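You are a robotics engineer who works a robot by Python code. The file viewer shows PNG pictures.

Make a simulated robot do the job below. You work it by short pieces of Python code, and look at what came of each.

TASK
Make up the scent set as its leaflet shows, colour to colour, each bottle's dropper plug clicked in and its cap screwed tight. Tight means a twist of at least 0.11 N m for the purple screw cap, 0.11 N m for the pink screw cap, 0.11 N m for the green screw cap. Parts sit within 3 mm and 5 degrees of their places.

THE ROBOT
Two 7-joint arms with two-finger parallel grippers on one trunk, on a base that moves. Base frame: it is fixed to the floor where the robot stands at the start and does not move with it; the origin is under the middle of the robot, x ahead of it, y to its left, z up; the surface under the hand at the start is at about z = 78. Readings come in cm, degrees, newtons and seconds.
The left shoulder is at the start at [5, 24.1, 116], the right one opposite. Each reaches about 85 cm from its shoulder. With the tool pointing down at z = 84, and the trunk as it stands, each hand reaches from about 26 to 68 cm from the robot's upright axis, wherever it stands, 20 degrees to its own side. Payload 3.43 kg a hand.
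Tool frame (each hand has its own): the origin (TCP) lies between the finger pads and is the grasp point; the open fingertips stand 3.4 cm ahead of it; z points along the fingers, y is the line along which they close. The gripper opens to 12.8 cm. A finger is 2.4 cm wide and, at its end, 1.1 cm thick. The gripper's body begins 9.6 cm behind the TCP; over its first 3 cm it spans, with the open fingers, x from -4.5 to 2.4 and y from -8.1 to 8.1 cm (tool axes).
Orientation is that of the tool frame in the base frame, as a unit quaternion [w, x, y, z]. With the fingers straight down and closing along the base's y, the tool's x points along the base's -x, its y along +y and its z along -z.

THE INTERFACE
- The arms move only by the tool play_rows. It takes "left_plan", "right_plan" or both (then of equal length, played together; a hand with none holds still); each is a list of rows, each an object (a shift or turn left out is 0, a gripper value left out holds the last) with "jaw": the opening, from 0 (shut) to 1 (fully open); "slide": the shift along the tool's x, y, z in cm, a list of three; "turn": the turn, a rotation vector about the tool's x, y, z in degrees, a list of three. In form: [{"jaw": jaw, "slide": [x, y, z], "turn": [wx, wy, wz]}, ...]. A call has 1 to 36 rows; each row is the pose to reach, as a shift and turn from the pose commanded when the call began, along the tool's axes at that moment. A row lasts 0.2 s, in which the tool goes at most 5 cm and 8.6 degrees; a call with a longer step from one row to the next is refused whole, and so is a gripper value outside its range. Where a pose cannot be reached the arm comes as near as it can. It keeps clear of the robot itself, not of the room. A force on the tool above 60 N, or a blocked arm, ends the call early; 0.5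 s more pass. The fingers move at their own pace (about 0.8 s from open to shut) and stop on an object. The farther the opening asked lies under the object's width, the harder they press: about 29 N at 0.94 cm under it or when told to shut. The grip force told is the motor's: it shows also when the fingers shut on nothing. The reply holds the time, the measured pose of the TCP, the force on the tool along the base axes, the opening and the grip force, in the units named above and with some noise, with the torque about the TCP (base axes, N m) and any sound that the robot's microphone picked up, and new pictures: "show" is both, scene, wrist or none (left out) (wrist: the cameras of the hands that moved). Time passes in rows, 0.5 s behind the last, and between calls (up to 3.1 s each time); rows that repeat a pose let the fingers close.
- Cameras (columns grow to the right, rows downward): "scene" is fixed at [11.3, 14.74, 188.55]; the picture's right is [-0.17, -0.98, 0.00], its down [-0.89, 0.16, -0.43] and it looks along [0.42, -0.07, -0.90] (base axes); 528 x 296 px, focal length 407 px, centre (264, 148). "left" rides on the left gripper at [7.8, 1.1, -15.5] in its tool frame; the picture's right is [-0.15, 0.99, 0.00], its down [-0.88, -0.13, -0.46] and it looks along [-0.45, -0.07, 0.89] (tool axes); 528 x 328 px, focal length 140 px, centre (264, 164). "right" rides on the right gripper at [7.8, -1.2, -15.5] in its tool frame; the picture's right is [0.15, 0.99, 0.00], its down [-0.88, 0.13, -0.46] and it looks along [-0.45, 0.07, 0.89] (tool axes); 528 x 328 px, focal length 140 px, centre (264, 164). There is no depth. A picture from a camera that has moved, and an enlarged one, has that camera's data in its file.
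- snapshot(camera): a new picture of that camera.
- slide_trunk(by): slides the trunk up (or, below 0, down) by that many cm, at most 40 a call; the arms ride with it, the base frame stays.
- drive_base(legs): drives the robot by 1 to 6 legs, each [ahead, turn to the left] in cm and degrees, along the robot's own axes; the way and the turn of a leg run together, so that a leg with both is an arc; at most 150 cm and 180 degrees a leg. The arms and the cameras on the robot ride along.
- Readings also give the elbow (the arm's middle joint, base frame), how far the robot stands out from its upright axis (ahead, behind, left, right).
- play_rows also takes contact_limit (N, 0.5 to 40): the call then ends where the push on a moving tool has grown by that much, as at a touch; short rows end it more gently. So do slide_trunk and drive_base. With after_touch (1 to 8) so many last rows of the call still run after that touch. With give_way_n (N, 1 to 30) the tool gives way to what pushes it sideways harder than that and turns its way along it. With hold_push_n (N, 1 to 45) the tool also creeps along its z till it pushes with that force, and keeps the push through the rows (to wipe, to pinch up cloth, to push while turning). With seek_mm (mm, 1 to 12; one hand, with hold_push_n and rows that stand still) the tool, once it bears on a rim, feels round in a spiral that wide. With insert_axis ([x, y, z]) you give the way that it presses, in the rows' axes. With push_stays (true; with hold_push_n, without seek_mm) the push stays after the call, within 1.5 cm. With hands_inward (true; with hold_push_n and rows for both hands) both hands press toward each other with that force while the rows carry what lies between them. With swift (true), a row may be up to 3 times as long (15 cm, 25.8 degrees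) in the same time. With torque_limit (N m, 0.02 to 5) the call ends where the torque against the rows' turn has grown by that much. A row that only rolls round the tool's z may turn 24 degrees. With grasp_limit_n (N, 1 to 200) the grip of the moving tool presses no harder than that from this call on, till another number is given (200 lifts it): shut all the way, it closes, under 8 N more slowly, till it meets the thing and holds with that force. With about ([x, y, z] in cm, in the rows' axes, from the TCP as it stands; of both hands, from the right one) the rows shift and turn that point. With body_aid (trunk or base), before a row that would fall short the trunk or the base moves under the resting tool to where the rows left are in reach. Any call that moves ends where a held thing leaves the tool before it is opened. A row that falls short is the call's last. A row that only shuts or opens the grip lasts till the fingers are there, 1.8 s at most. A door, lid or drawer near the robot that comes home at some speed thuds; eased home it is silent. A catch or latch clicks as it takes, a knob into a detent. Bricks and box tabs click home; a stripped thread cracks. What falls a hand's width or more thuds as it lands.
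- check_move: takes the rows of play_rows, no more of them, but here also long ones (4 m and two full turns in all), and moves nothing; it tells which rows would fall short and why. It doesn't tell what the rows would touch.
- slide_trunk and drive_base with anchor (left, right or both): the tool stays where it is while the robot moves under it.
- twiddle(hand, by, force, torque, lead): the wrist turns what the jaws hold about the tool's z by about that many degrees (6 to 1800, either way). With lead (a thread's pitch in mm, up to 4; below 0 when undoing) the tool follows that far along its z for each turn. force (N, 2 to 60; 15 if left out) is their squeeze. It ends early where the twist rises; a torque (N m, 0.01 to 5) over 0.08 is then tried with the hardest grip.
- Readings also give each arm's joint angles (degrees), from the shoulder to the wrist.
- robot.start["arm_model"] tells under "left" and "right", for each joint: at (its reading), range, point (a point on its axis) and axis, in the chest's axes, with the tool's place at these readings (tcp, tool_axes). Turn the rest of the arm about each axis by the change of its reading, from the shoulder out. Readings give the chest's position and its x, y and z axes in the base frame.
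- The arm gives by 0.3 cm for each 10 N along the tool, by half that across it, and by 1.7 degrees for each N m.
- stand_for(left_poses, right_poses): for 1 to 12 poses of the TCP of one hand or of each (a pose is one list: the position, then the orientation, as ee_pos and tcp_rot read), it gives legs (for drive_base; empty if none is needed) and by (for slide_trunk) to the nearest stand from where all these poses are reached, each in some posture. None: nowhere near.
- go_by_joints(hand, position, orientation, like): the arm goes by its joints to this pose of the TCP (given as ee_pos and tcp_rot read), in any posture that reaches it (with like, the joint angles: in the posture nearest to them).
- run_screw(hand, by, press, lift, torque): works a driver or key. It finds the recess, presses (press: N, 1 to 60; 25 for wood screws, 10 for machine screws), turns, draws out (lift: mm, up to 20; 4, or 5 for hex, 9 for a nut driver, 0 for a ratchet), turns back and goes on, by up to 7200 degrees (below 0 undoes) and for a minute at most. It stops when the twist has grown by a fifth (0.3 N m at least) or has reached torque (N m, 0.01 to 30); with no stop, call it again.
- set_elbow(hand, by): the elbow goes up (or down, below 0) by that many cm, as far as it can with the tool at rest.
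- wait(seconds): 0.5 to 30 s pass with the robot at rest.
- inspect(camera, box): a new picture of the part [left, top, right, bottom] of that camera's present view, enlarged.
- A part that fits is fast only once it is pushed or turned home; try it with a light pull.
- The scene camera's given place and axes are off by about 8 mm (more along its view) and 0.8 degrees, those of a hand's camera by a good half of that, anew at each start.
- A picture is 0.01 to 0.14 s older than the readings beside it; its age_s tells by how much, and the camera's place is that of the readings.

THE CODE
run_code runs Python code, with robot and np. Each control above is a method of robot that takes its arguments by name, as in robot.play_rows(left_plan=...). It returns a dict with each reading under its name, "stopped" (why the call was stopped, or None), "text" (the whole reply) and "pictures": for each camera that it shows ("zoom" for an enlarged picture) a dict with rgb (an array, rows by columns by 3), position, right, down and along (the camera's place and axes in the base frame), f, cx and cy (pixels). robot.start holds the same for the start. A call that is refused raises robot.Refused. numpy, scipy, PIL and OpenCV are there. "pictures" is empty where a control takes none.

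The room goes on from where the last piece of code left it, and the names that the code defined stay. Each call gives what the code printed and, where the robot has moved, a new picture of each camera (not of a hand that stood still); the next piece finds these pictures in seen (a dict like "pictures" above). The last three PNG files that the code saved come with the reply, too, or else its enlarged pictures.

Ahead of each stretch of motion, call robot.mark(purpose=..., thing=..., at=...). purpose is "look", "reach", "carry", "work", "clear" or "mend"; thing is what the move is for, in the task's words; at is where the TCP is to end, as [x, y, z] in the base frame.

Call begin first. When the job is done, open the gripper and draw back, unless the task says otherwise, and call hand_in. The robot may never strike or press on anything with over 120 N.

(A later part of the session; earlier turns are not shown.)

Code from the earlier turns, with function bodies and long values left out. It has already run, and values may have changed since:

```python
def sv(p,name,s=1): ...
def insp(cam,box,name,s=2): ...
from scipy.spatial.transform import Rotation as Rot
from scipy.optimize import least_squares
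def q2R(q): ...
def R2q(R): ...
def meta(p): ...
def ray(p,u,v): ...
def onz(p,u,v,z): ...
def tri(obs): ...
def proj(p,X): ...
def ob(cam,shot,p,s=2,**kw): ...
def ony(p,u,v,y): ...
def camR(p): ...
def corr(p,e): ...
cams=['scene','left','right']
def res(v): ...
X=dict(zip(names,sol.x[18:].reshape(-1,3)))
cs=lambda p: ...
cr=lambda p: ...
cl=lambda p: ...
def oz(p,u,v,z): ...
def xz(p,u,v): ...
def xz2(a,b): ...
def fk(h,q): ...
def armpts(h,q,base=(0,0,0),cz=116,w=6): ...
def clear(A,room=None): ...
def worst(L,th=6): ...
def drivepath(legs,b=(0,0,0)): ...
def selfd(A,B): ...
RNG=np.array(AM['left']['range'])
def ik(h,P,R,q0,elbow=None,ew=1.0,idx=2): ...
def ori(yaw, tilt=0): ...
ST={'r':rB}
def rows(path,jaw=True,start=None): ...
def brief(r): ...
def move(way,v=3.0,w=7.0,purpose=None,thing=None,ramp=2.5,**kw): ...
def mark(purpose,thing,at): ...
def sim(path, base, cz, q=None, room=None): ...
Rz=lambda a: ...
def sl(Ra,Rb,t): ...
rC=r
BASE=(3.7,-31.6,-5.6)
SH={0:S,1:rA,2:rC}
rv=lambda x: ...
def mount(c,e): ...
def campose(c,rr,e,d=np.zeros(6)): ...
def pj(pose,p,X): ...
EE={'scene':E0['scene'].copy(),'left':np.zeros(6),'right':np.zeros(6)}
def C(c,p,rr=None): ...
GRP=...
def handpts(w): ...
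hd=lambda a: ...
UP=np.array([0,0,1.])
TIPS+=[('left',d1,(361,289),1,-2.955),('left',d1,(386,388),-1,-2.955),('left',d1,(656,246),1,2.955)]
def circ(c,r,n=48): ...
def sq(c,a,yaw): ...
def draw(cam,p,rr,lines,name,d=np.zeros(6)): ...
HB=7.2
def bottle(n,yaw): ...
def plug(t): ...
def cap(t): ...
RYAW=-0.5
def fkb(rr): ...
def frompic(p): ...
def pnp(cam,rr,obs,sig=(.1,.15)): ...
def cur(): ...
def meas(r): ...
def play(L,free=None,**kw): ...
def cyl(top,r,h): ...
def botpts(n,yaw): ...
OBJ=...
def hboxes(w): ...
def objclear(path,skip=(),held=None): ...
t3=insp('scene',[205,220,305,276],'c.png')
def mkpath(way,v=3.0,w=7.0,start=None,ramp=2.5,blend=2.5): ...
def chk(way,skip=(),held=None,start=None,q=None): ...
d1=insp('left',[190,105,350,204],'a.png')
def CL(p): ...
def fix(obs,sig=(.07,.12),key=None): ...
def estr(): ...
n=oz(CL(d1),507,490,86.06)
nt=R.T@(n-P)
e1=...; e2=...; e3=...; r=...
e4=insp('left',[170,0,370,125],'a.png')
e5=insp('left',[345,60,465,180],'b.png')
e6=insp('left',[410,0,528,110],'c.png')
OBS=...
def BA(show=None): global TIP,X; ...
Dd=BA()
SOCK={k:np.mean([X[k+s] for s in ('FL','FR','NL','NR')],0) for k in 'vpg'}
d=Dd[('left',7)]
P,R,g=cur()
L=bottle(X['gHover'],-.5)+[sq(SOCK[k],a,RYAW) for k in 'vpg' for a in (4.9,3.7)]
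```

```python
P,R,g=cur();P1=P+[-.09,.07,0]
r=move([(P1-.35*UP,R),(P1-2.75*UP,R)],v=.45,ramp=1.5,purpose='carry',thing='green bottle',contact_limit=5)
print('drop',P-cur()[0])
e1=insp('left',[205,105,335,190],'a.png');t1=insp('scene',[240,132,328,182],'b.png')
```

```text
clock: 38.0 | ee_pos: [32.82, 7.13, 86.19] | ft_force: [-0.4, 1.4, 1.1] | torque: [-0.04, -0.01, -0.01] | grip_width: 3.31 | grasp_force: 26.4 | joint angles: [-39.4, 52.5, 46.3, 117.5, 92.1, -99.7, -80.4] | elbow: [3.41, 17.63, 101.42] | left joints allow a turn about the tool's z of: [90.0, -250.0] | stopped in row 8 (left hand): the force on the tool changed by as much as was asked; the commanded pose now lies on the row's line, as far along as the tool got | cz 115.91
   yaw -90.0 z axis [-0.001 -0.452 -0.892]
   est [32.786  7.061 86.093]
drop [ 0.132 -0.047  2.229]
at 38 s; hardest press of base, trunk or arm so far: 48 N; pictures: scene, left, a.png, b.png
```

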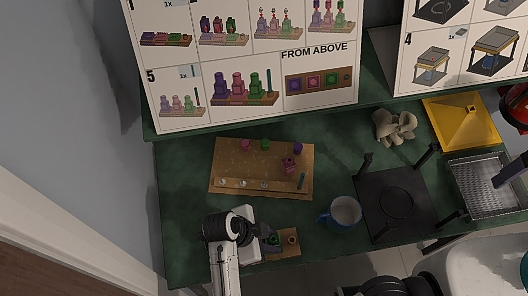

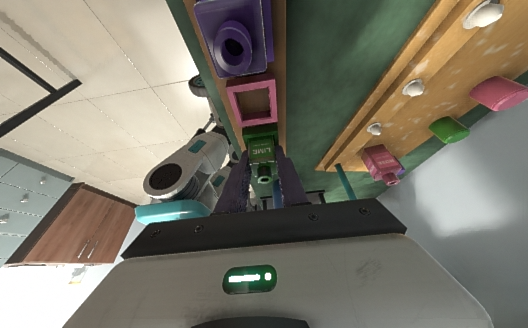

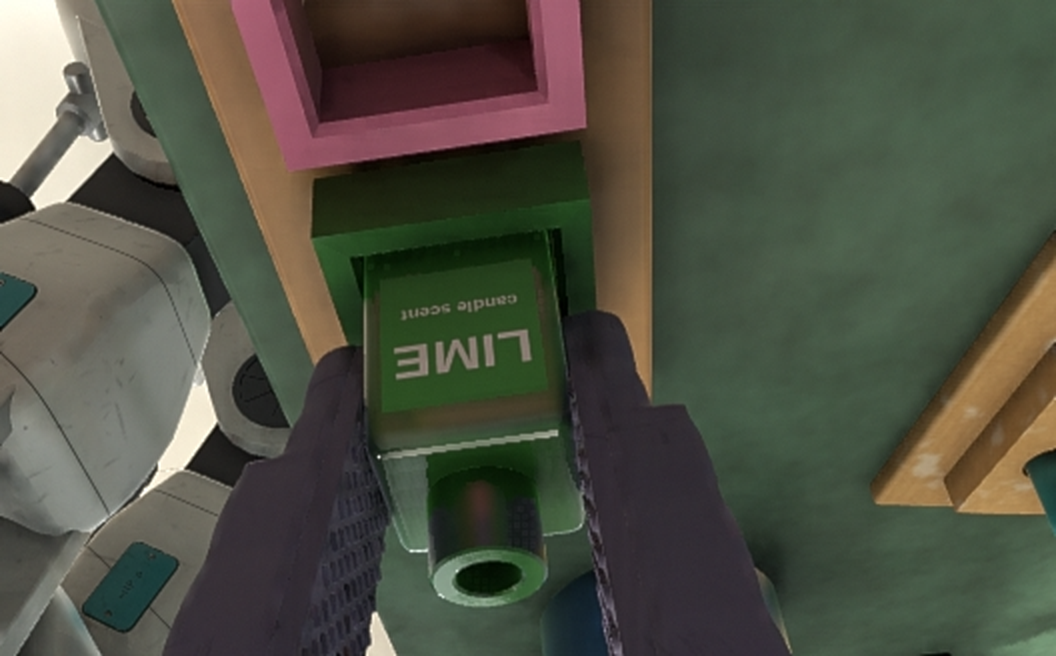

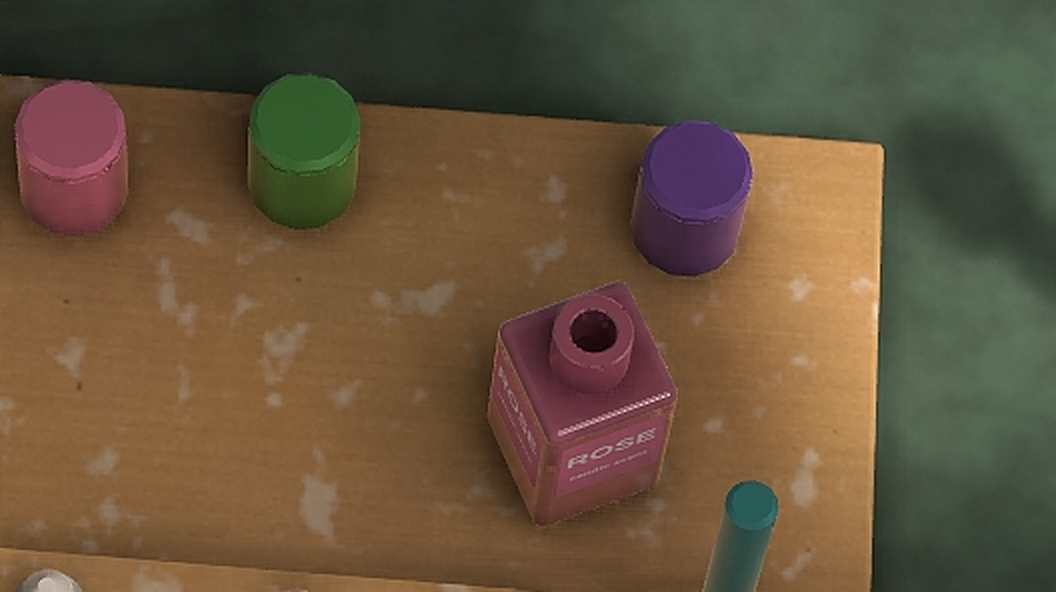

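```python
OBJ['G']=botpts(np.r_[SOCK['g'][:2],87.6],RYAW)
P,R,g=cur()
Rg=ori(10.8-90,25);G=np.r_[X['pinkNeck'][:2],82.95];Pg=G-1.85*Rg[:,2];hg=hd(10.8-90)
way=[(P+[0,0,7],R,5.2),(P+[7,-.5,6.6],sl(R,Rg,.3),5.2),(Pg-6.5*hg+[-5,0,2.4],Rg,5.2),(Pg-6*hg+1.4*UP,Rg,5.2),(Pg,Rg,5.2)]
s,o=chk(way,start=(P,R,5.2))
assert s[0].get('shelf',9)>1.8 and min(o.values())>.55
mark('clear','green bottle',P)
play([{'jaw':5.2/12.8}])
r=move(way,3,purpose='reach',thing='pink bottle');rJ=r
d1=insp('left',[190,105,350,204],'a.png');d5=insp('right',[355,160,443,215],'b.png');d6=insp('left',[130,20,370,169],'c.png')
```

```text
({'handle': 3.9, 'shelf': 2.5, 'table': 3.0, 'rack': 1.2, 'tube': 3.5, 'stick': 1.5}, np.float64(0.0), array([-61.12 , 118.086,  30.831,  93.217, 132.194, -45.094, -71.652]), array([ 27.99 ,  17.239, 121.979])) {'G': 0.9, 'P': 0.9, 'stick': 1.2, 'plug3': 1.8, 'capV': 2.0}
clock: 38.9 | ee_pos: [32.81, 7.13, 86.18] | ft_force: [-0.7, -0.3, -0.5] | mean force: [-0.07, -0.16, 0.27] | torque: [0.0, 0.03, 0.0] | grip_width: 5.23 | grasp_force: 0.1 | joint angles: [-39.4, 52.5, 46.3, 117.5, 92.1, -99.7, -80.4] | elbow: [3.41, 17.63, 101.42] | left joints allow a turn about the tool's z of: [90.0, -250.0] | cz 115.92
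   yaw -90.1 z axis [-0.004 -0.452 -0.892]
   est [32.786  7.061 86.093]
clock: 42.1 | ee_pos: [53.63, -1.91, 84.8] | ft_force: [-1.3, -0.1, -0.1] | torque: [-0.01, -0.01, 0.05] | grip_width: 5.23 | grasp_force: 0.0 | joint angles: [-59.1, 118.7, 28.6, 93.6, 133.5, -44.5, -72.5] | elbow: [28.04, 17.09, 122.09] | left joints allow a turn about the tool's z of: [100.0, -260.0] | cz 115.79
   yaw -79.3 z axis [ 0.087 -0.412 -0.907]
   est [53.595 -1.907 84.714]
at 42 s; hardest press of base, trunk or arm so far: 48 N; pictures: scene, left, a.png, b.png, c.png
```

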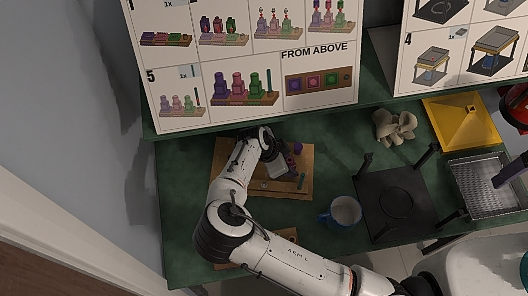

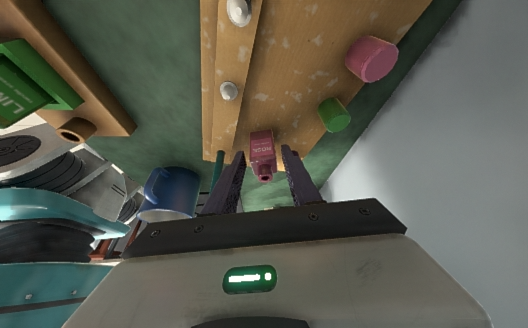

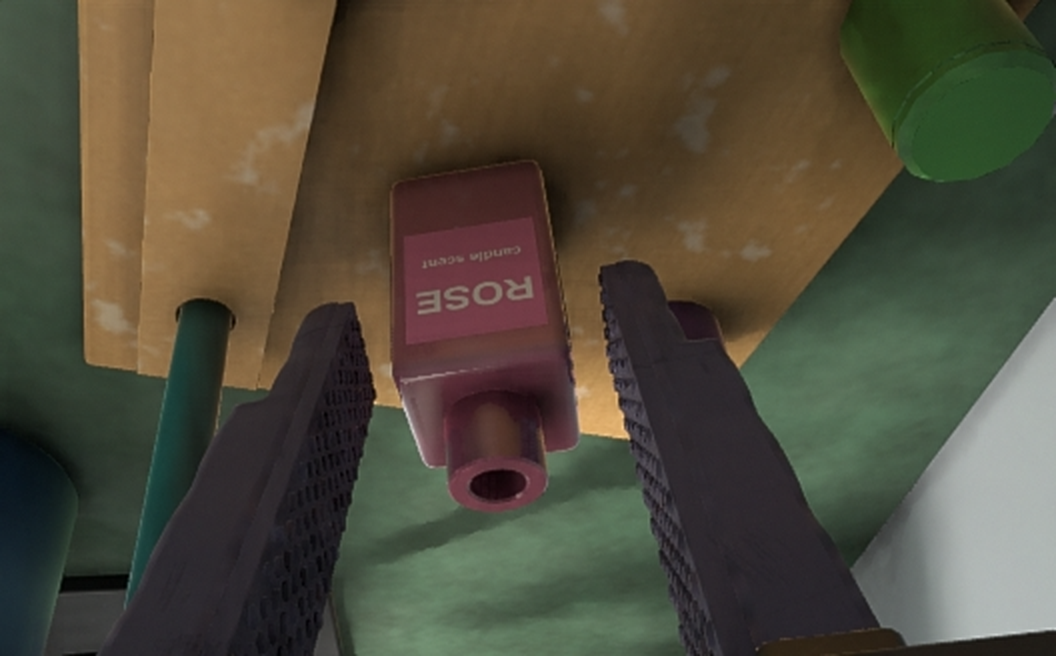

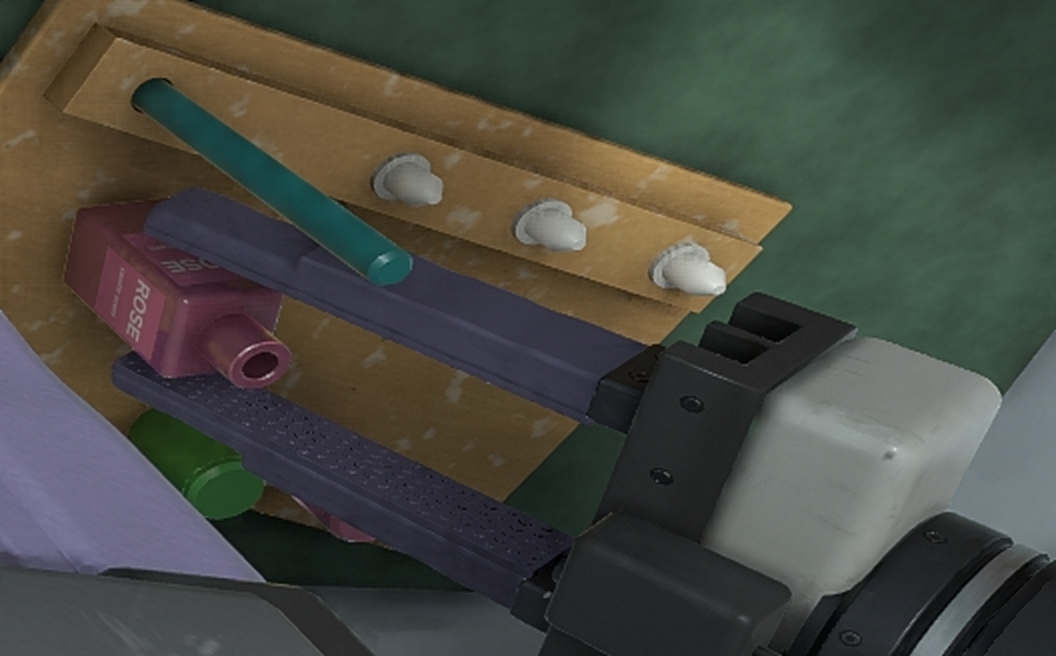

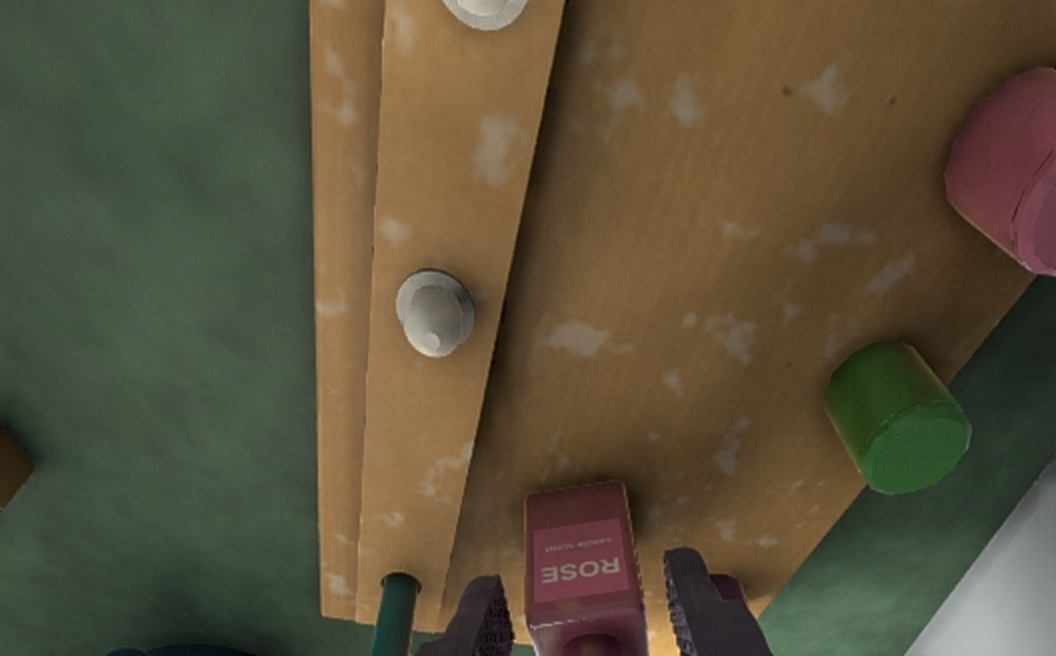

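```python
fix([(d1,'pinkNeck',(498,484)),(d1,'sNR',(137,374)),(d1,'sFR',(259,390)),(d1,'capG',(978,120)),(d6,'plug3',(431,340))],key=8)
P,R,g=cur();nt=R.T@(X['pinkNeck']-P);print(nt)
held=(OBJ['P']-P)@R;Rp=ori(RYAW-90,25);Ph=SOCK['p']+(0.6+HB)*UP-Rp@(nt*[1,0,1])
def wy(P): return [(P+[-.1,.6,2.0],R),(P+[-5.5,3.2,2.3],R),(Ph+[9,-2,1.0],sl(R,Rp,.8)),(Ph+[3,0,.6],Rp),(Ph,Rp)]
s,o=chk(wy(P),('P',),held,start=(P,R,3.3))
assert s[0].get('shelf',9)>1.2 and s[0].get('handle',9)>2 and s[0].get('wall',9)>2 and min(o.values())>.6
mark('reach','pink bottle',P+R[:,1]*nt[1])
r=play([{'slide':[0,float(nt[1]),0],'jaw':4.2/12.8},{'slide':[0,float(nt[1]),0],'jaw':2.4/12.8}])
nt[1]=0
if 2.9<r['left_grip_width']<3.5:
    r=move(wy(cur()[0]),2.6,7.8,purpose='carry',thing='pink bottle')
    e1=insp('left',[205,95,335,190],'a.png');e2=insp('right',[390,105,478,160],'b.png');e3=insp('scene',[218,220,306,270],'c.png')
```

```text
pnp [-0.105 -0.03   0.039  0.073 -0.103 -0.199] [-0.  -0.8  0.2 -0.6 -1.8 -0.1  0.6  2.2 -0.4  0.4 -1.5 -0.4  0.6  0.6 -0.9 -1.7]
[-1.25   0.089 -0.889]
({'wall': 5.6, 'frame': 5.2, 'handle': 4.0, 'shelf': 1.7, 'table': 3.6, 'rack': 2.9, 'stick': 1.4}, np.float64(0.0), array([ -43.616,   56.593,   54.809,  108.639,   94.825, -103.245,  -88.481]), array([  3.697,  19.537, 103.836])) {'G': 2.4, 'held-G': 2.8, 'stick': 1.3, 'held-stick': 2.2, 'plug3': 2.6, 'held-plug3': 1.0, 'capV': 2.5}
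clock: 43.2 | ee_pos: [53.64, -1.9, 84.8] | ft_force: [0.7, 0.1, 2.0] | torque: [-0.01, 0.05, 0.04] | grip_width: 3.35 | grasp_force: 26.5 | joint angles: [-59.2, 118.7, 28.7, 93.5, 133.6, -44.5, -72.6] | elbow: [28.04, 17.09, 122.09] | left joints allow a turn about the tool's z of: [100.0, -260.0] | cz 115.8
   yaw -79.3 z axis [ 0.086 -0.416 -0.905]
   est [53.578 -1.921 84.754]
clock: 46.5 | ee_pos: [32.79, 13.28, 88.34] | ft_force: [-0.8, -0.1, -1.3] | torque: [0.04, -0.02, -0.01] | grip_width: 3.31 | grasp_force: 25.7 | joint angles: [-43.3, 56.4, 55.0, 108.7, 94.8, -103.7, -88.0] | elbow: [3.18, 19.41, 103.28] | left joints allow a turn about the tool's z of: [80.0, -260.0] | cz 115.87
   yaw -90.0 z axis [-0.001 -0.424 -0.906]
   est [32.82 13.33 88.33]
at 46 s; hardest press of base, trunk or arm so far: 48 N; pictures: scene, left, a.png, b.png, c.png
```

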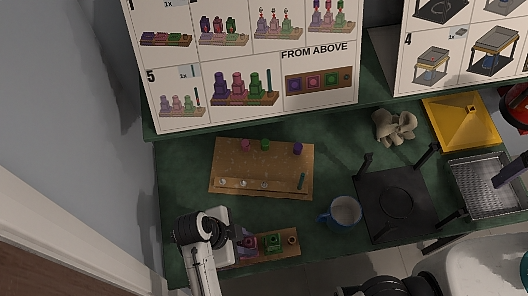

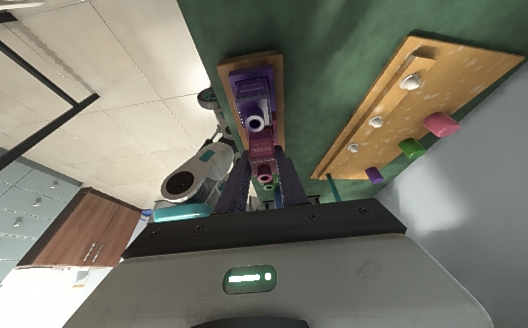

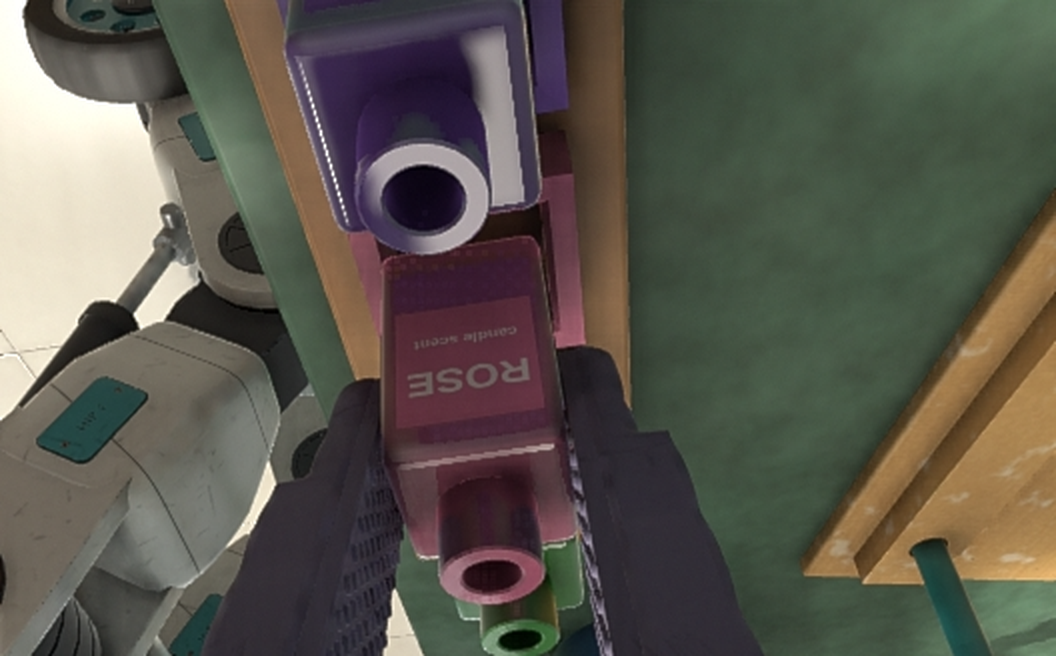

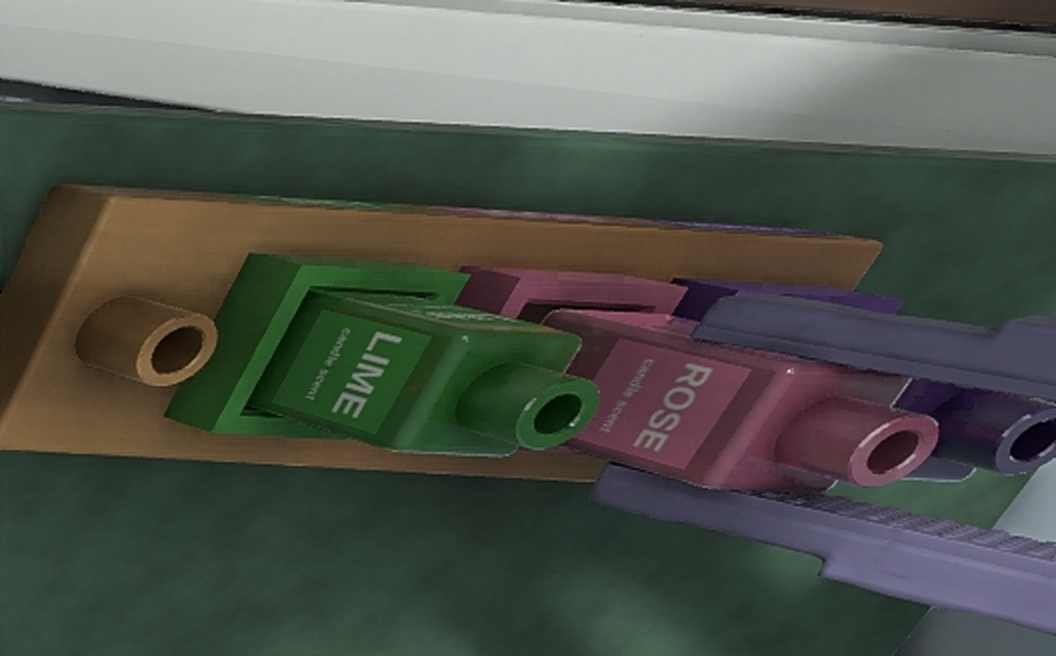

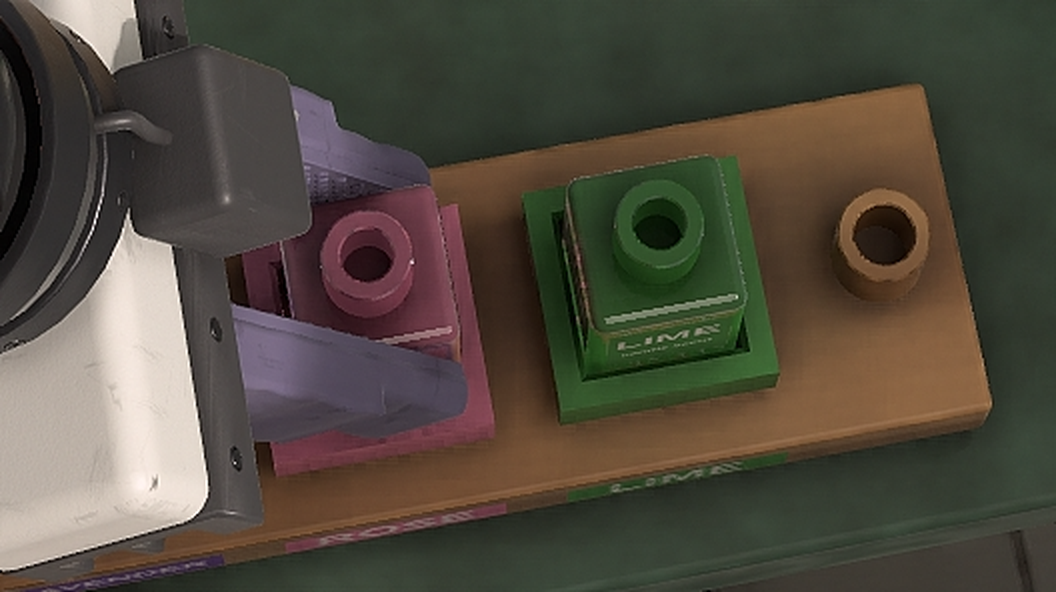

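```python
DR=Dd[('right',2)]
def CR(p):
    o,M=campose('right',rC,EE['right'],DR);q=dict(meta(p));q['position']=o;q['right'],q['down'],q['along']=M.T;return q
CS=lambda p:C('scene',p)
def T3(*a): return tri([(c,u/2+.25,v/2+.25) for c,u,v in a])
fix([(e1,'vFR',(568,108)),(e1,'pFL',(573,172)),(e1,'pFR',(584,345)),(e1,'nV',(424,197)),(e1,'sNR',(864,582))],key=9)
P,R,g=cur()
n,e=T3((CL(e1),492,575),(CR(e2),893,451),(CS(e3),368,254));print(n,e,P+R@nt,n-SOCK['p']-HB*UP)
print('green',T3((CL(e1),521,639),(CR(e2),558,413),(CS(e3),659,223)))
off=(n-SOCK['p'])*[1,1,0];assert np.linalg.norm(off)<.3
P1=P-off
r=move([(P1-.35*UP,R),(P1-2.75*UP,R)],v=.45,ramp=1.5,purpose='carry',thing='pink bottle',contact_limit=5)
print('drop',P-cur()[0])
e1=insp('left',[205,105,335,190],'a.png');t1=insp('scene',[205,150,305,206],'b.png')
```

```text
pnp [-0.036 -0.093 -0.042  0.003  0.078 -0.087] [-0.4  0.3 -0.7  0.9  0.8 -1.   0.5 -0.2 -0.7 -0.  -0.5 -1.3 -0.6  0.   0.7 -0.7]
[32.792 12.453 89.666] [0.02, 0.03, 0.04] [32.783 12.48  89.622] [-0.051 -0.167  0.61 ]
green (array([32.759,  6.254, 87.596]), [0.01, 0.05, 0.03])
clock: 48.5 | ee_pos: [32.79, 13.6, 86.29] | ft_force: [0.2, -0.4, 0.0] | torque: [0.01, -0.03, 0.02] | grip_width: 3.31 | grasp_force: 26.3 | joint angles: [-42.9, 55.8, 51.7, 107.2, 93.0, -101.1, -90.1] | elbow: [3.43, 19.13, 103.19] | left joints allow a turn about the tool's z of: [80.0, -260.0] | stopped in row 8 (left hand): the force on the tool changed by as much as was asked; the commanded pose now lies on the row's line, as far along as the tool got | cz 115.86
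   yaw -90.0 z axis [-0.001 -0.424 -0.906]
   est [32.914 13.458 86.259]
drop [-0.13  -0.221  2.029]
at 48 s; hardest press of base, trunk or arm so far: 48 N; pictures: scene, left, a.png, b.png
```

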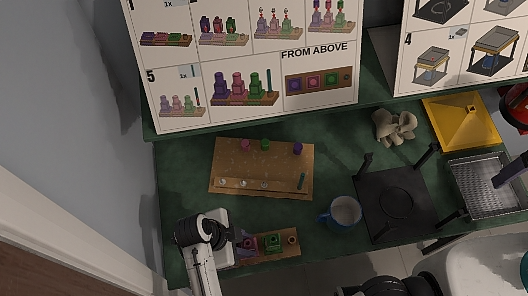

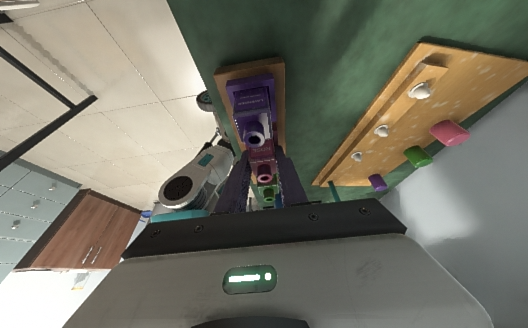

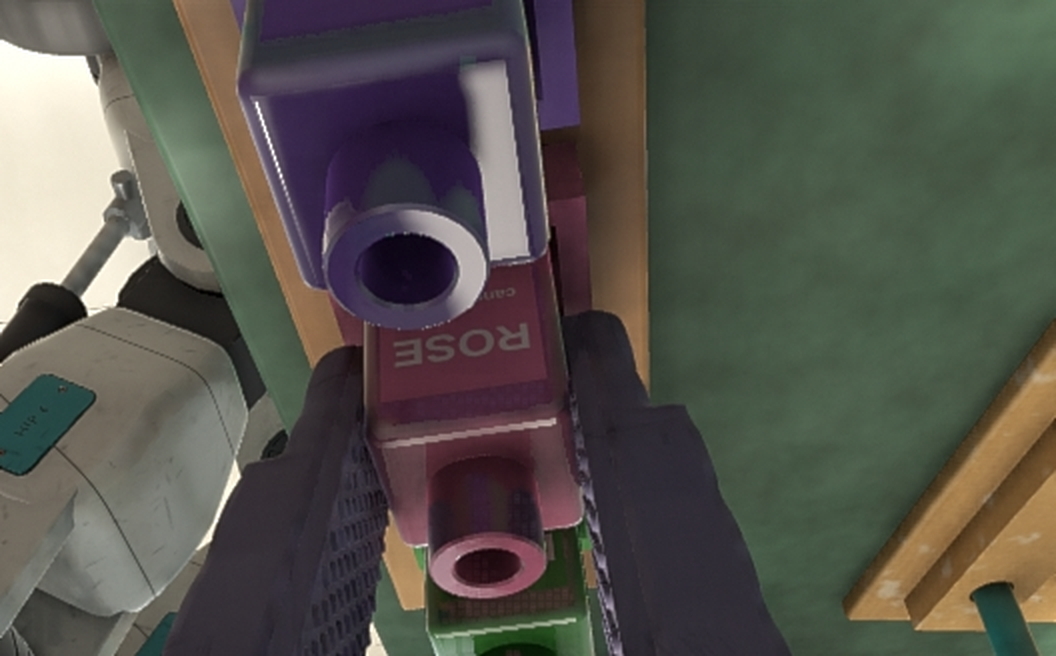

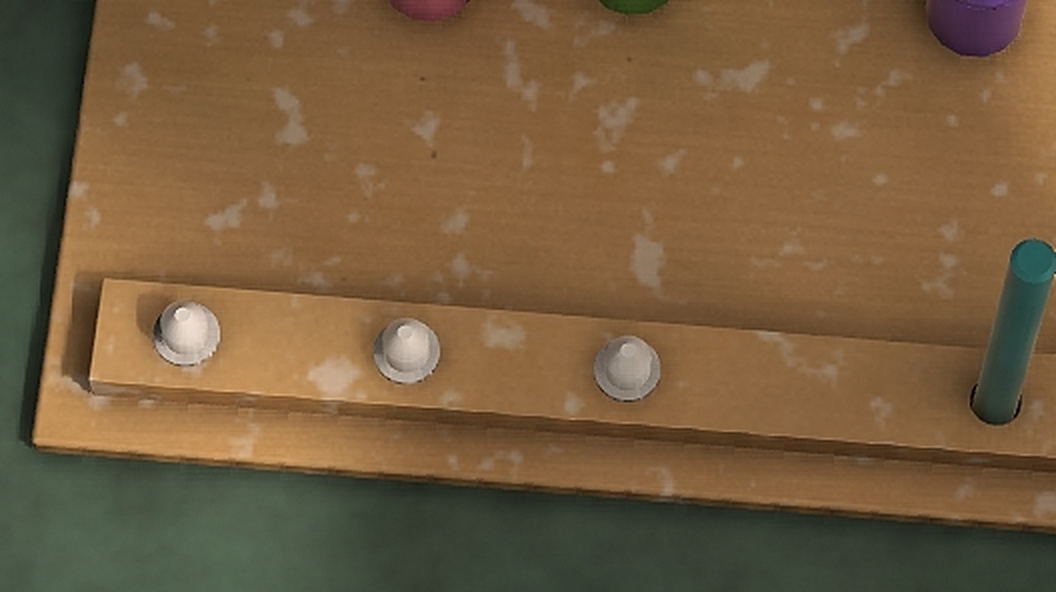

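```python
OBJ['P']=botpts(np.r_[SOCK['p'][:2],87.6],RYAW)
print([oz(CS(t1),*uv,81.58) for uv in ((181,313),(404,332),(629,349))])
P,R,g=cur()
for pl in ('plug1','plug3'):
  for yaw in (-90,-60,-15):
    Rg=ori(yaw,0);Pg=np.r_[X[pl][:2],83.7]
    way=[(P+[0,0,7],R,5.2),(P+[7,-.5,6.6],sl(R,Rg,.4),4.5),(Pg+[-6.5,0,2.0],Rg,3),(Pg+1.8*UP,Rg,3),(Pg,Rg,3)]
    print(pl,yaw,end=' ');s,o=chk(way,start=(P,R,5.2))
    print('   ',robot.check_move(left_plan=rows(mkpath(way)))['text'])
```

```text
[array([53.111, 16.607, 81.58 ]), array([51.5 , 10.85, 81.58]), array([49.938,  5.045, 81.58 ])]
plug1 -90 ({'wall': 5.5, 'frame': 5.1, 'handle': 4.1, 'shelf': 0.7, 'table': 2.3, 'rack': 1.4}, np.float64(0.0), array([-65.247, 111.682,  38.327,  79.334, 105.401, -64.249, -81.027]), array([ 25.849,  18.938, 119.851])) {'V': 2.8, 'P': 0.9, 'plug1': 0.4}
    every row is in reach
plug1 -60 ({'wall': 5.5, 'frame': 5.1, 'handle': 4.1, 'shelf': 0.7, 'table': 2.3, 'rack': 1.4}, np.float64(0.0), array([-65.298, 111.655,  38.416,  79.343, 105.353, -64.281, -51.01 ]), array([ 25.841,  18.944, 119.837])) {'V': 2.8, 'P': 0.9, 'plug1': 0.4, 'plug2': 2.7}
    every row is in reach
plug1 -15 ({'wall': 5.5, 'frame': 5.1, 'handle': 4.1, 'shelf': 0.8, 'table': 2.3, 'rack': 1.4}, np.float64(0.0), array([-65.022, 111.787,  37.956,  79.349, 105.573, -64.115,  -6.052]), array([ 25.873,  18.916, 119.909])) {'V': 2.8, 'P': 0.9, 'plug1': 0.7, 'plug2': 2.2}
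    every row is in reach
plug3 -90 ({'wall': 5.5, 'frame': 5.1, 'handle': 4.1, 'shelf': 1.8, 'table': 2.3, 'rack': 1.4, 'stick': 5.5}, np.float64(0.0), array([-62.9  , 113.902,  38.875, 100.815,  96.478, -62.696, -56.108]), array([ 26.602,  18.346, 120.856])) {'V': 2.8, 'P': 0.9, 'plug3': 0.4}
    every row is in reach
plug3 -60 ({'wall': 5.5, 'frame': 5.1, 'handle': 4.1, 'shelf': 1.8, 'table': 2.3, 'rack': 1.4, 'stick': 4.7}, np.float64(0.0), array([-62.974, 113.865,  38.984, 100.821,  96.433, -62.745, -26.094]), array([ 26.595,  18.354, 120.835])) {'V': 2.8, 'P': 0.9, 'plug2': 2.6, 'plug3': 0.4}
    every row is in reach
plug3 -15 ({'wall': 5.5, 'frame': 5.1, 'handle': 4.1, 'shelf': 1.8, 'table': 2.3, 'rack': 1.4, 'stick': 3.2}, np.float64(0.0), array([-62.691, 114.015,  38.566, 100.824,  96.596, -62.553,  18.889]), array([ 26.627,  18.32 , 120.919])) {'V': 2.8, 'P': 0.9, 'plug2': 2.5, 'plug3': 0.7}
    every row is in reach
at 48 s; hardest press of base, trunk or arm so far: 48 N; pictures: scene
```

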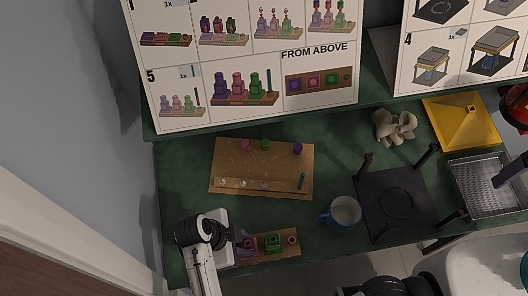

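```python
def ikj(P,R,q0,cz,j,val):
    Rb=Rz(BASE[2]);o=np.array([BASE[0],BASE[1],cz]);Pc=Rb.T@(P-o);Rc=Rb.T@R
    def f(q):
        p,r_,pts,_=fk('left',q);return list(p-Pc)+list(30*Rot.from_matrix(r_@Rc.T).as_rotvec())+[.1*(q[j]-val)]
    s=least_squares(f,np.clip(q0,RNG[:,0]+.1,RNG[:,1]-.1),bounds=(RNG[:,0],RNG[:,1]));return s.x,Rb@fk('left',s.x)[2][3]+o
qn=np.array(ST['r']['left_joint angles'])
for cz in (123,116,109,104,100):
    for sk,tg,z in (('v','plug1',83.7),('g','plug3',83.7),('p','capP',83.2),('v','capV',83.2)):
        Ps=np.r_[SOCK[sk][:2],93.5];Rg=ori(-90)
        q,el=ikj(Ps,Rg,qn,cz,5,-105)
        Pg=np.r_[X[tg][:2],z]
        path=mkpath([(Ps+[4,0,0],),(np.r_[45.5,(Ps[1]+Pg[1])/2,z+1.8],),(Pg+1.6*UP,),(Pg,)],2,start=(Ps,Rg,3),ramp=1)
        s=sim(path,BASE,cz,q);print(cz,sk,tg,el.round(0),{k:v for k,v in s[0].items() if k in('shelf','handle','wall','stick')},s[1],s[2].round(0),s[3].round(0))
```

```text
123 v plug1 [  4.  19. 110.] {'shelf': 1.8} 0.0 [ 26.  55. -18.  74.  57. -92. -88.] [ 23.  16. 107.]
123 g plug3 [  7.  20. 110.] {'shelf': 2.2, 'stick': 5.5} 0.0 [ 19.  52. -20.  96.  55. -96. -67.] [ 22.  15. 105.]
123 p capP [  4.  19. 110.] {'shelf': 2.2} 0.0 [ 49.  37. -30.  50.  46. -91. -89.] [ 33.   8. 108.]
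123 v capV [  4.  19. 110.] {'shelf': 2.2, 'stick': 2.4} 0.0 [ 41.  31. -34.  75.  44. -99. -64.] [ 32.   5. 104.]
116 v plug1 [  4.  21. 110.] {'handle': 5.5, 'shelf': 1.0} 0.0 [-66. 111.  40.  79. 105. -65. -81.] [ 26.  19. 120.]
116 g plug3 [  8.  22. 109.] {'handle': 5.2, 'shelf': 2.1, 'stick': 5.5} 0.0 [-66. 113.  43. 101.  95. -65. -56.] [ 26.  19. 120.]
116 p capP [  5.  22. 109.] {'handle': 5.3, 'shelf': -4.2} 1.3 [-66. 147.  10.  64. 152. -50. -93.] [ 37.   6. 125.]
116 v capV [  4.  21. 110.] {'handle': 5.5, 'shelf': -3.9, 'stick': 2.4} 0.78 [-66. 147.  31.  83. 122. -50. -57.] [ 37.   5. 125.]
109 v plug1 [  5.  22. 105.] {'handle': 2.6, 'shelf': 1.7} 0.0 [-66. 106.  56.  82.  98. -80. -79.] [ 24.  20. 112.]
109 g plug3 [ 10.  23. 107.] {'handle': 3.0, 'shelf': 2.2, 'stick': 5.5} 0.0 [-66. 107.  58. 103.  95. -80. -56.] [ 24.  20. 112.]
109 p capP [  7.  23. 106.] {'handle': 2.6, 'shelf': -1.6} 0.0 [-66. 137.  34.  61. 126. -68. -83.] [ 35.  10. 117.]
109 v capV [  5.  22. 105.] {'handle': 2.6, 'shelf': -1.1, 'stick': 2.4} 0.0 [-66. 140.  47.  83. 113. -67. -53.] [ 36.   9. 118.]
104 v plug1 [  6.  22. 101.] {'handle': 1.6, 'shelf': 1.8} 2.45 [-66. 105.  65.  81.  96. -90. -79.] [ 23.  20. 107.]
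104 g plug3 [ 12.  23. 103.] {'handle': 1.6, 'shelf': 2.2, 'stick': 5.5} 0.19 [-66. 107.  67. 103.  97. -89. -56.] [ 24.  20. 108.]
104 p capP [  8.  23. 102.] {'handle': 1.6, 'shelf': 0.7} 1.67 [-66. 132.  49.  61. 115. -79. -80.] [ 34.  12. 112.]
104 v capV [  6.  22. 101.] {'handle': 1.6, 'shelf': 0.8, 'stick': 2.4} 2.44 [-66. 136.  58.  83. 109. -78. -52.] [ 35.  10. 113.]
100 v plug1 [ 7. 23. 97.] {'handle': 1.6, 'shelf': 1.8} 5.26 [-66. 106.  73.  80.  95. -97. -79.] [ 23.  20. 104.]
100 g plug3 [ 13.  23. 100.] {'handle': 1.6, 'shelf': 2.2, 'stick': 5.5} 2.96 [-35. 115.  34. 102. 109. -82. -60.] [ 23.  18. 111.]
100 p capP [ 9. 23. 98.] {'handle': 1.6, 'shelf': 2.2} 4.45 [-66. 131.  58.  59. 110. -87. -79.] [ 33.  12. 108.]
100 v capV [ 7. 23. 97.] {'handle': 1.6, 'shelf': 2.0, 'stick': 2.4} 5.25 [-66. 135.  65.  82. 108. -85. -52.] [ 35.  10. 109.]
at 48 s; hardest press of base, trunk or arm so far: 48 N; pictures: none, as the robot has not moved
```

```python
CZ=122.8
P,R,g=cur();Pu=P+6.9*UP
Rg=ori(-90,0);Pg=np.r_[X['plug1'][:2],83.7]
way=[(Pu+[7,0,-.4],sl(R,Rg,.4),4.5),(Pg+[-6.5,0,2.0],Rg,3),(Pg+1.8*UP,Rg,3),(Pg,Rg,3)]
s=sim(mkpath(way,1.5,start=(Pu,R,5.2)),BASE,CZ);print(s)
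mark('clear','pink bottle',Pu)
play([{'jaw':5.2/12.8}])
r=robot.slide_trunk(by=6.9);ST['r']=r;print(r['text'])
Pm,Rm=meas(r);ST['est']=((Pu+Pm)/2,sl(R,Rm,.5));print(Pu,Pm);rK=r
u1=insp('right',[372,103,460,158],'a.png');u2=insp('right',[345,150,433,205],'b.png');u3=insp('left',[200,70,420,206],'c.png')
```

```text
({'wall': 5.6, 'frame': 5.3, 'shelf': -0.9, 'table': 2.3, 'rack': 5.4}, np.float64(0.0), array([-66.   , 132.956,   4.188,  73.927, 144.658, -38.93 , -98.683]), array([ 33.349,  12.414, 129.61 ]))
clock: 49.2 | ee_pos: [32.79, 13.6, 86.29] | ft_force: [-0.1, -0.5, 0.3] | mean force: [-0.3, -0.32, 0.01] | torque: [0.0, -0.05, -0.04] | grip_width: 5.22 | grasp_force: 0.0 | joint angles: [-42.9, 55.8, 51.7, 107.2, 92.9, -101.1, -90.1] | elbow: [3.43, 19.13, 103.19] | left joints allow a turn about the tool's z of: [80.0, -260.0] | cz 115.87
   yaw -90.0 z axis [-0.001 -0.424 -0.906]
   est [32.914 13.458 86.259]
clock: 50.6
left_ee_pos: [32.94, 13.61, 93.06]
left_tcp_rot: [0.153, 0.69, 0.69, -0.154]
left_ft_force: [-0.3, -0.3, -0.1]
left_torque: [0.01, 0.01, 0.01]
left_grip_width: 5.22
left_grasp_force: 0.0
left_joint angles: [-42.8, 55.6, 51.5, 107.1, 92.7, -101.1, -90.3]
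left_elbow: [3.55, 18.99, 110.27]
right_ee_pos: [30.01, -47.04, 120.15]
right_tcp_rot: [0.0, 0.049, 0.999, 0.0]
right_ft_force: [0.3, -0.3, 0.1]
right_torque: [0.02, 0.03, -0.01]
right_grip_width: 12.81
right_grasp_force: 0.1
right_joint angles: [103.1, 32.0, -57.5, 122.2, -56.8, 115.2, -78.9]
right_elbow: [31.0, -73.73, 129.97]
trunk travel left (down, up): [-39.9, 0.2]
robot x, y, heading: [3.86, -31.51, -5.8]
stands out: [37.8, 28.0, 64.4, 46.1]
chest position: [3.66, -31.77, 122.86]
chest axes: [[0.9952, -0.0976, -0.0002], [0.0976, 0.9952, -0.0001], [0.0002, 0.0001, 1.0]]
hardest press of base, trunk or arm so far: 48 N
stops so far: 1
[32.914 13.458 93.159] [32.94 13.61 93.06]
at 51 s; hardest press of base, trunk or arm so far: 48 N; pictures: scene, right, left, a.png, b.png, c.png
```

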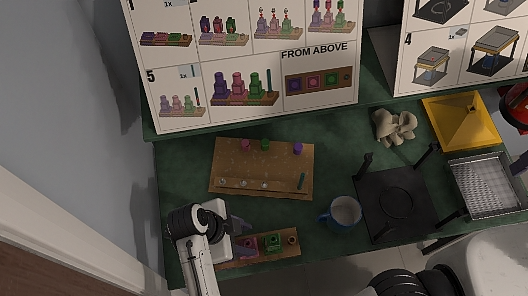

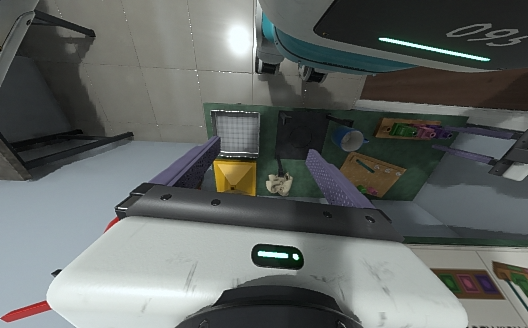

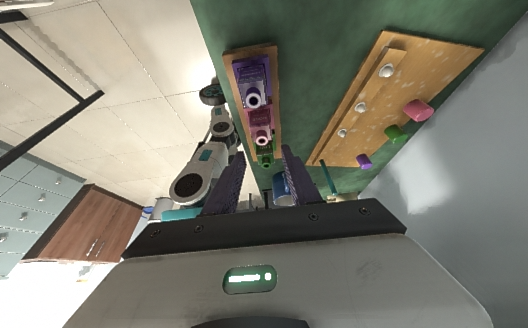

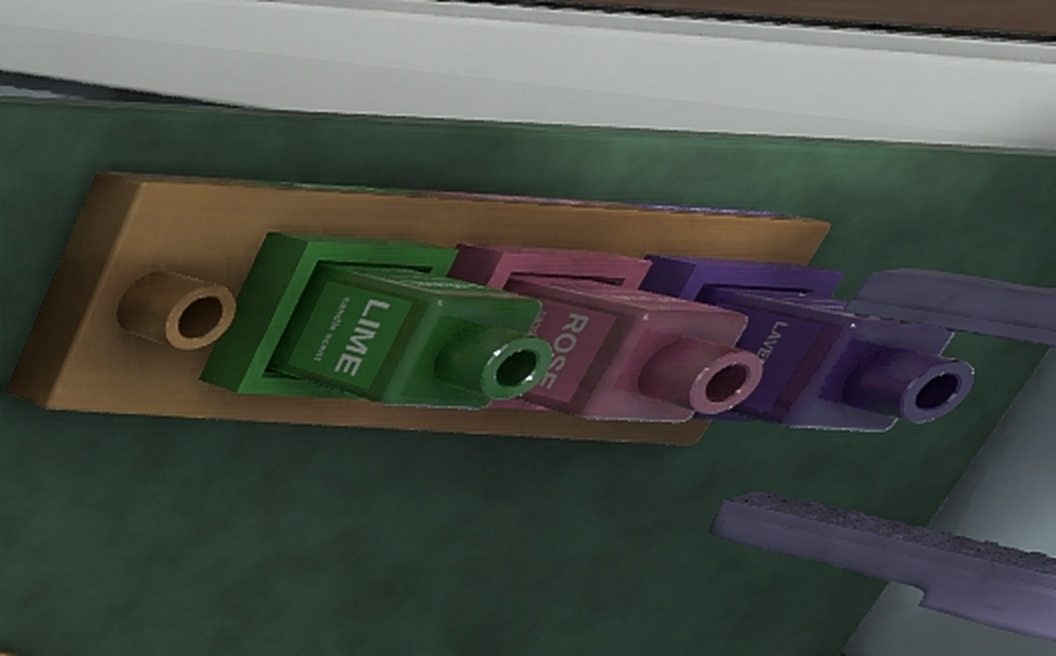

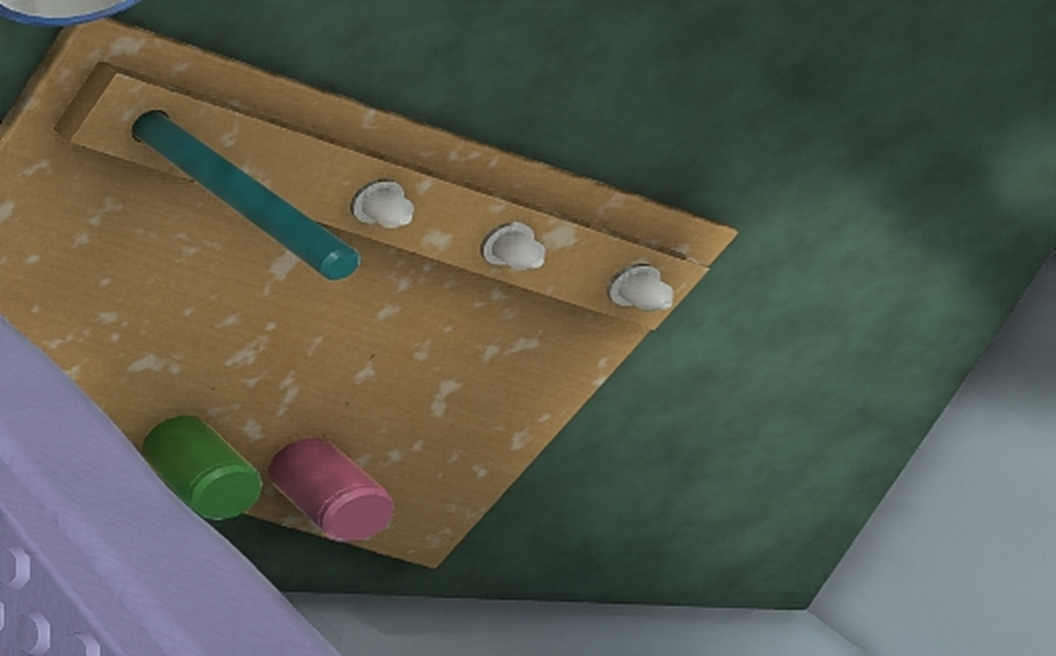

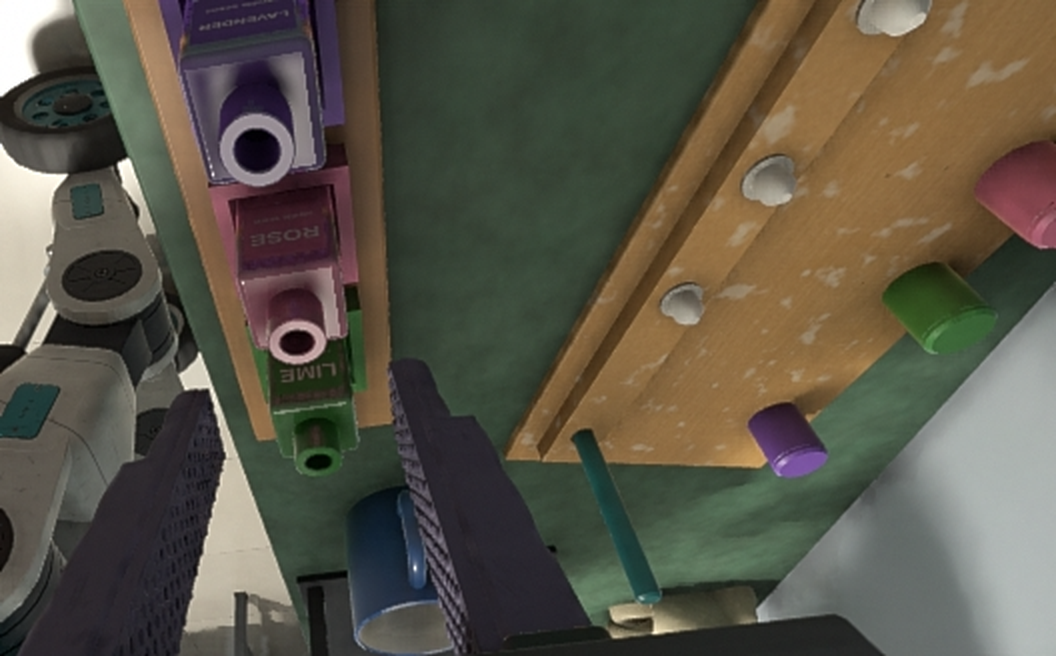

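```python
def chk(way,skip=(),held=None,start=None,q=None):
    path=mkpath(way,1.0,3,start=start,ramp=1);s=sim(path[::2]+path[-1:],BASE,CZ,q);o=objclear(path,skip,held);print(s[0],s[1],s[2].round(0),s[3].round(1),o);return s,o
SH[10]=dict(rK);SH[10].update(estr())
ob('right',10,u1,tube=(201,316),gFR=(240,393),gNR=(307,243),gNL=(459,249),pNR=(503,253),pNL=(651,260),vNR=(695,264),vNL=(843,271),nG=(516,369),nP=(725,382),nV=(937,391))
ob('right',10,u2,sNR=(117,73),sFR=(70,143),sNL=(710,268),sFL=(654,331),stickTop=(340,262),capP=(361,515),capG=(230,493))
ob('left',10,u3,nV=(257,149),nP=(297,341),nG=(318,460),stickTop=(649,597),sNR=(544,461),vFR=(345,123),pFR=(358,281),pFL=(348,163),gFR=(367,389),capV=(801,460),capG=(962,330))
ob('scene',0,e3,nG=(659,223));ob('right',2,e2,nG=(558,413))
GRP.append(['nV','nP','nG'])
Dd=BA(['nV','nP','nG','plug1','plug2','plug3','capP','capG','capV','tube','stickTop'])
DR=Dd[('right',10)];d=Dd[('left',10)];print(DR,d)
def CR(p):
    o,M=campose('right',rK,EE['right'],DR);q=dict(meta(p));q['position']=o;q['right'],q['down'],q['along']=M.T;return q
P,R,g=cur();ST['est']=(P+d[:3],rv(d[3:])@R);P,R,g=cur()
Pg=np.r_[X['plug1'][:2],83.7]
way=[(P+[7,0,-.4],sl(R,Rg,.4),4.5),(Pg+[-7.5,0,2.0],Rg,3),(Pg+1.8*UP,Rg,3),(Pg,Rg,3)]
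qn=np.array(ST['r']['left_joint angles'])
for j6 in (-106,-110,-114):
    q,el=ikj(P,R,qn,CZ,5,j6);print(j6,el,end=' ');chk(way,q=q)
```

```text
{'scene': array([ 0.574,  0.062, -0.737,  0.007,  1.073,  0.347]), 'left': array([ 0.213,  0.203,  0.153,  0.472, -0.199,  0.144]), 'right': array([-0.262, -0.039, -0.419,  0.227, -0.017,  0.191])} sd left [0.042 0.039 0.068 0.096 0.098 0.074] tip [1.158 0.059 3.328] rms 0.7855801801203897
big [('scene', 0, 'tube', array([1. , 3.3])), ('scene', 0, 'pNL', array([-1.4,  2. ])), ('left', 0, 'gFL', array([0.3, 3.1])), ('left', 2, 'gFL', array([ 3. , -1.6])), ('left', 2, 'purpNeck', array([3.5, 0.1])), ('left', 7, 'capP', array([-2.9, -0.2])), ('right', 10, 'sFL', array([ 1.3, -2.6]))]
tips [ 0.8  0.8 -0.8 -0.5  0.2 -1.1 -0.3  0.2  0.8  0.1 -0.1  1.2 -0.2  0.3  0.2 -0.2 -0.1 -0.3 -0.4 -0.5  0.1 -0.2  0.2 -0.3 -0.1  0.   0.1 -0.1]
capG [62.322  2.491 82.143] [0.06 0.05 0.07]
capP [63.208  8.267 82.134] [0.06 0.05 0.07]
capV [59.239 -6.785 82.136] [0.06 0.06 0.07]
nG [32.805  6.249 87.566] [0.04 0.05 0.07]
nP [32.932 12.638 87.566] [0.05 0.05 0.07]
nV [32.922 19.066 87.573] [0.04 0.05 0.07]
plug1 [53.159 16.589 81.523] [0.05 0.05 0.06]
plug2 [51.575 10.813 81.516] [0.05 0.04 0.06]
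plug3 [49.992  5.049 81.521] [0.04 0.04 0.06]
stickTop [47.331 -4.603 90.05 ] [0.04 0.04 0.06]
tube [32.729  0.949 82.368] [0.04 0.04 0.07]
[ 0.006  0.055  0.027  0.04   0.059 -0.007] [ 0.003 -0.033 -0.015 -0.032  0.105 -0.074]
-106 [  4.149  18.299 107.925] {'wall': 5.6, 'frame': 5.4, 'shelf': 1.6, 'table': 2.3, 'rack': 5.0} 0.0 [ 26.  56. -18.  74.  57. -92. -88.] [ 23.1  16.  107.4] {'P': 1.7, 'plug1': 0.4}
-110 [  4.758  17.429 106.234] {'wall': 5.6, 'frame': 5.4, 'shelf': 1.6, 'table': 2.3, 'rack': 5.0} 0.0 [ 25.  53. -15.  74.  54. -94. -89.] [ 23.1  15.4 106.5] {'P': 1.7, 'plug1': 0.4}
-114 [  5.499  16.489 104.627] {'wall': 5.6, 'frame': 5.4, 'shelf': 1.6, 'table': 2.3, 'rack': 5.0} 0.0 [ 24.  51. -11.  74.  51. -95. -90.] [ 23.2  14.8 105.7] {'P': 1.7, 'plug1': 0.4}
at 51 s; hardest press of base, trunk or arm so far: 48 N; pictures: none, as the robot has not moved
```

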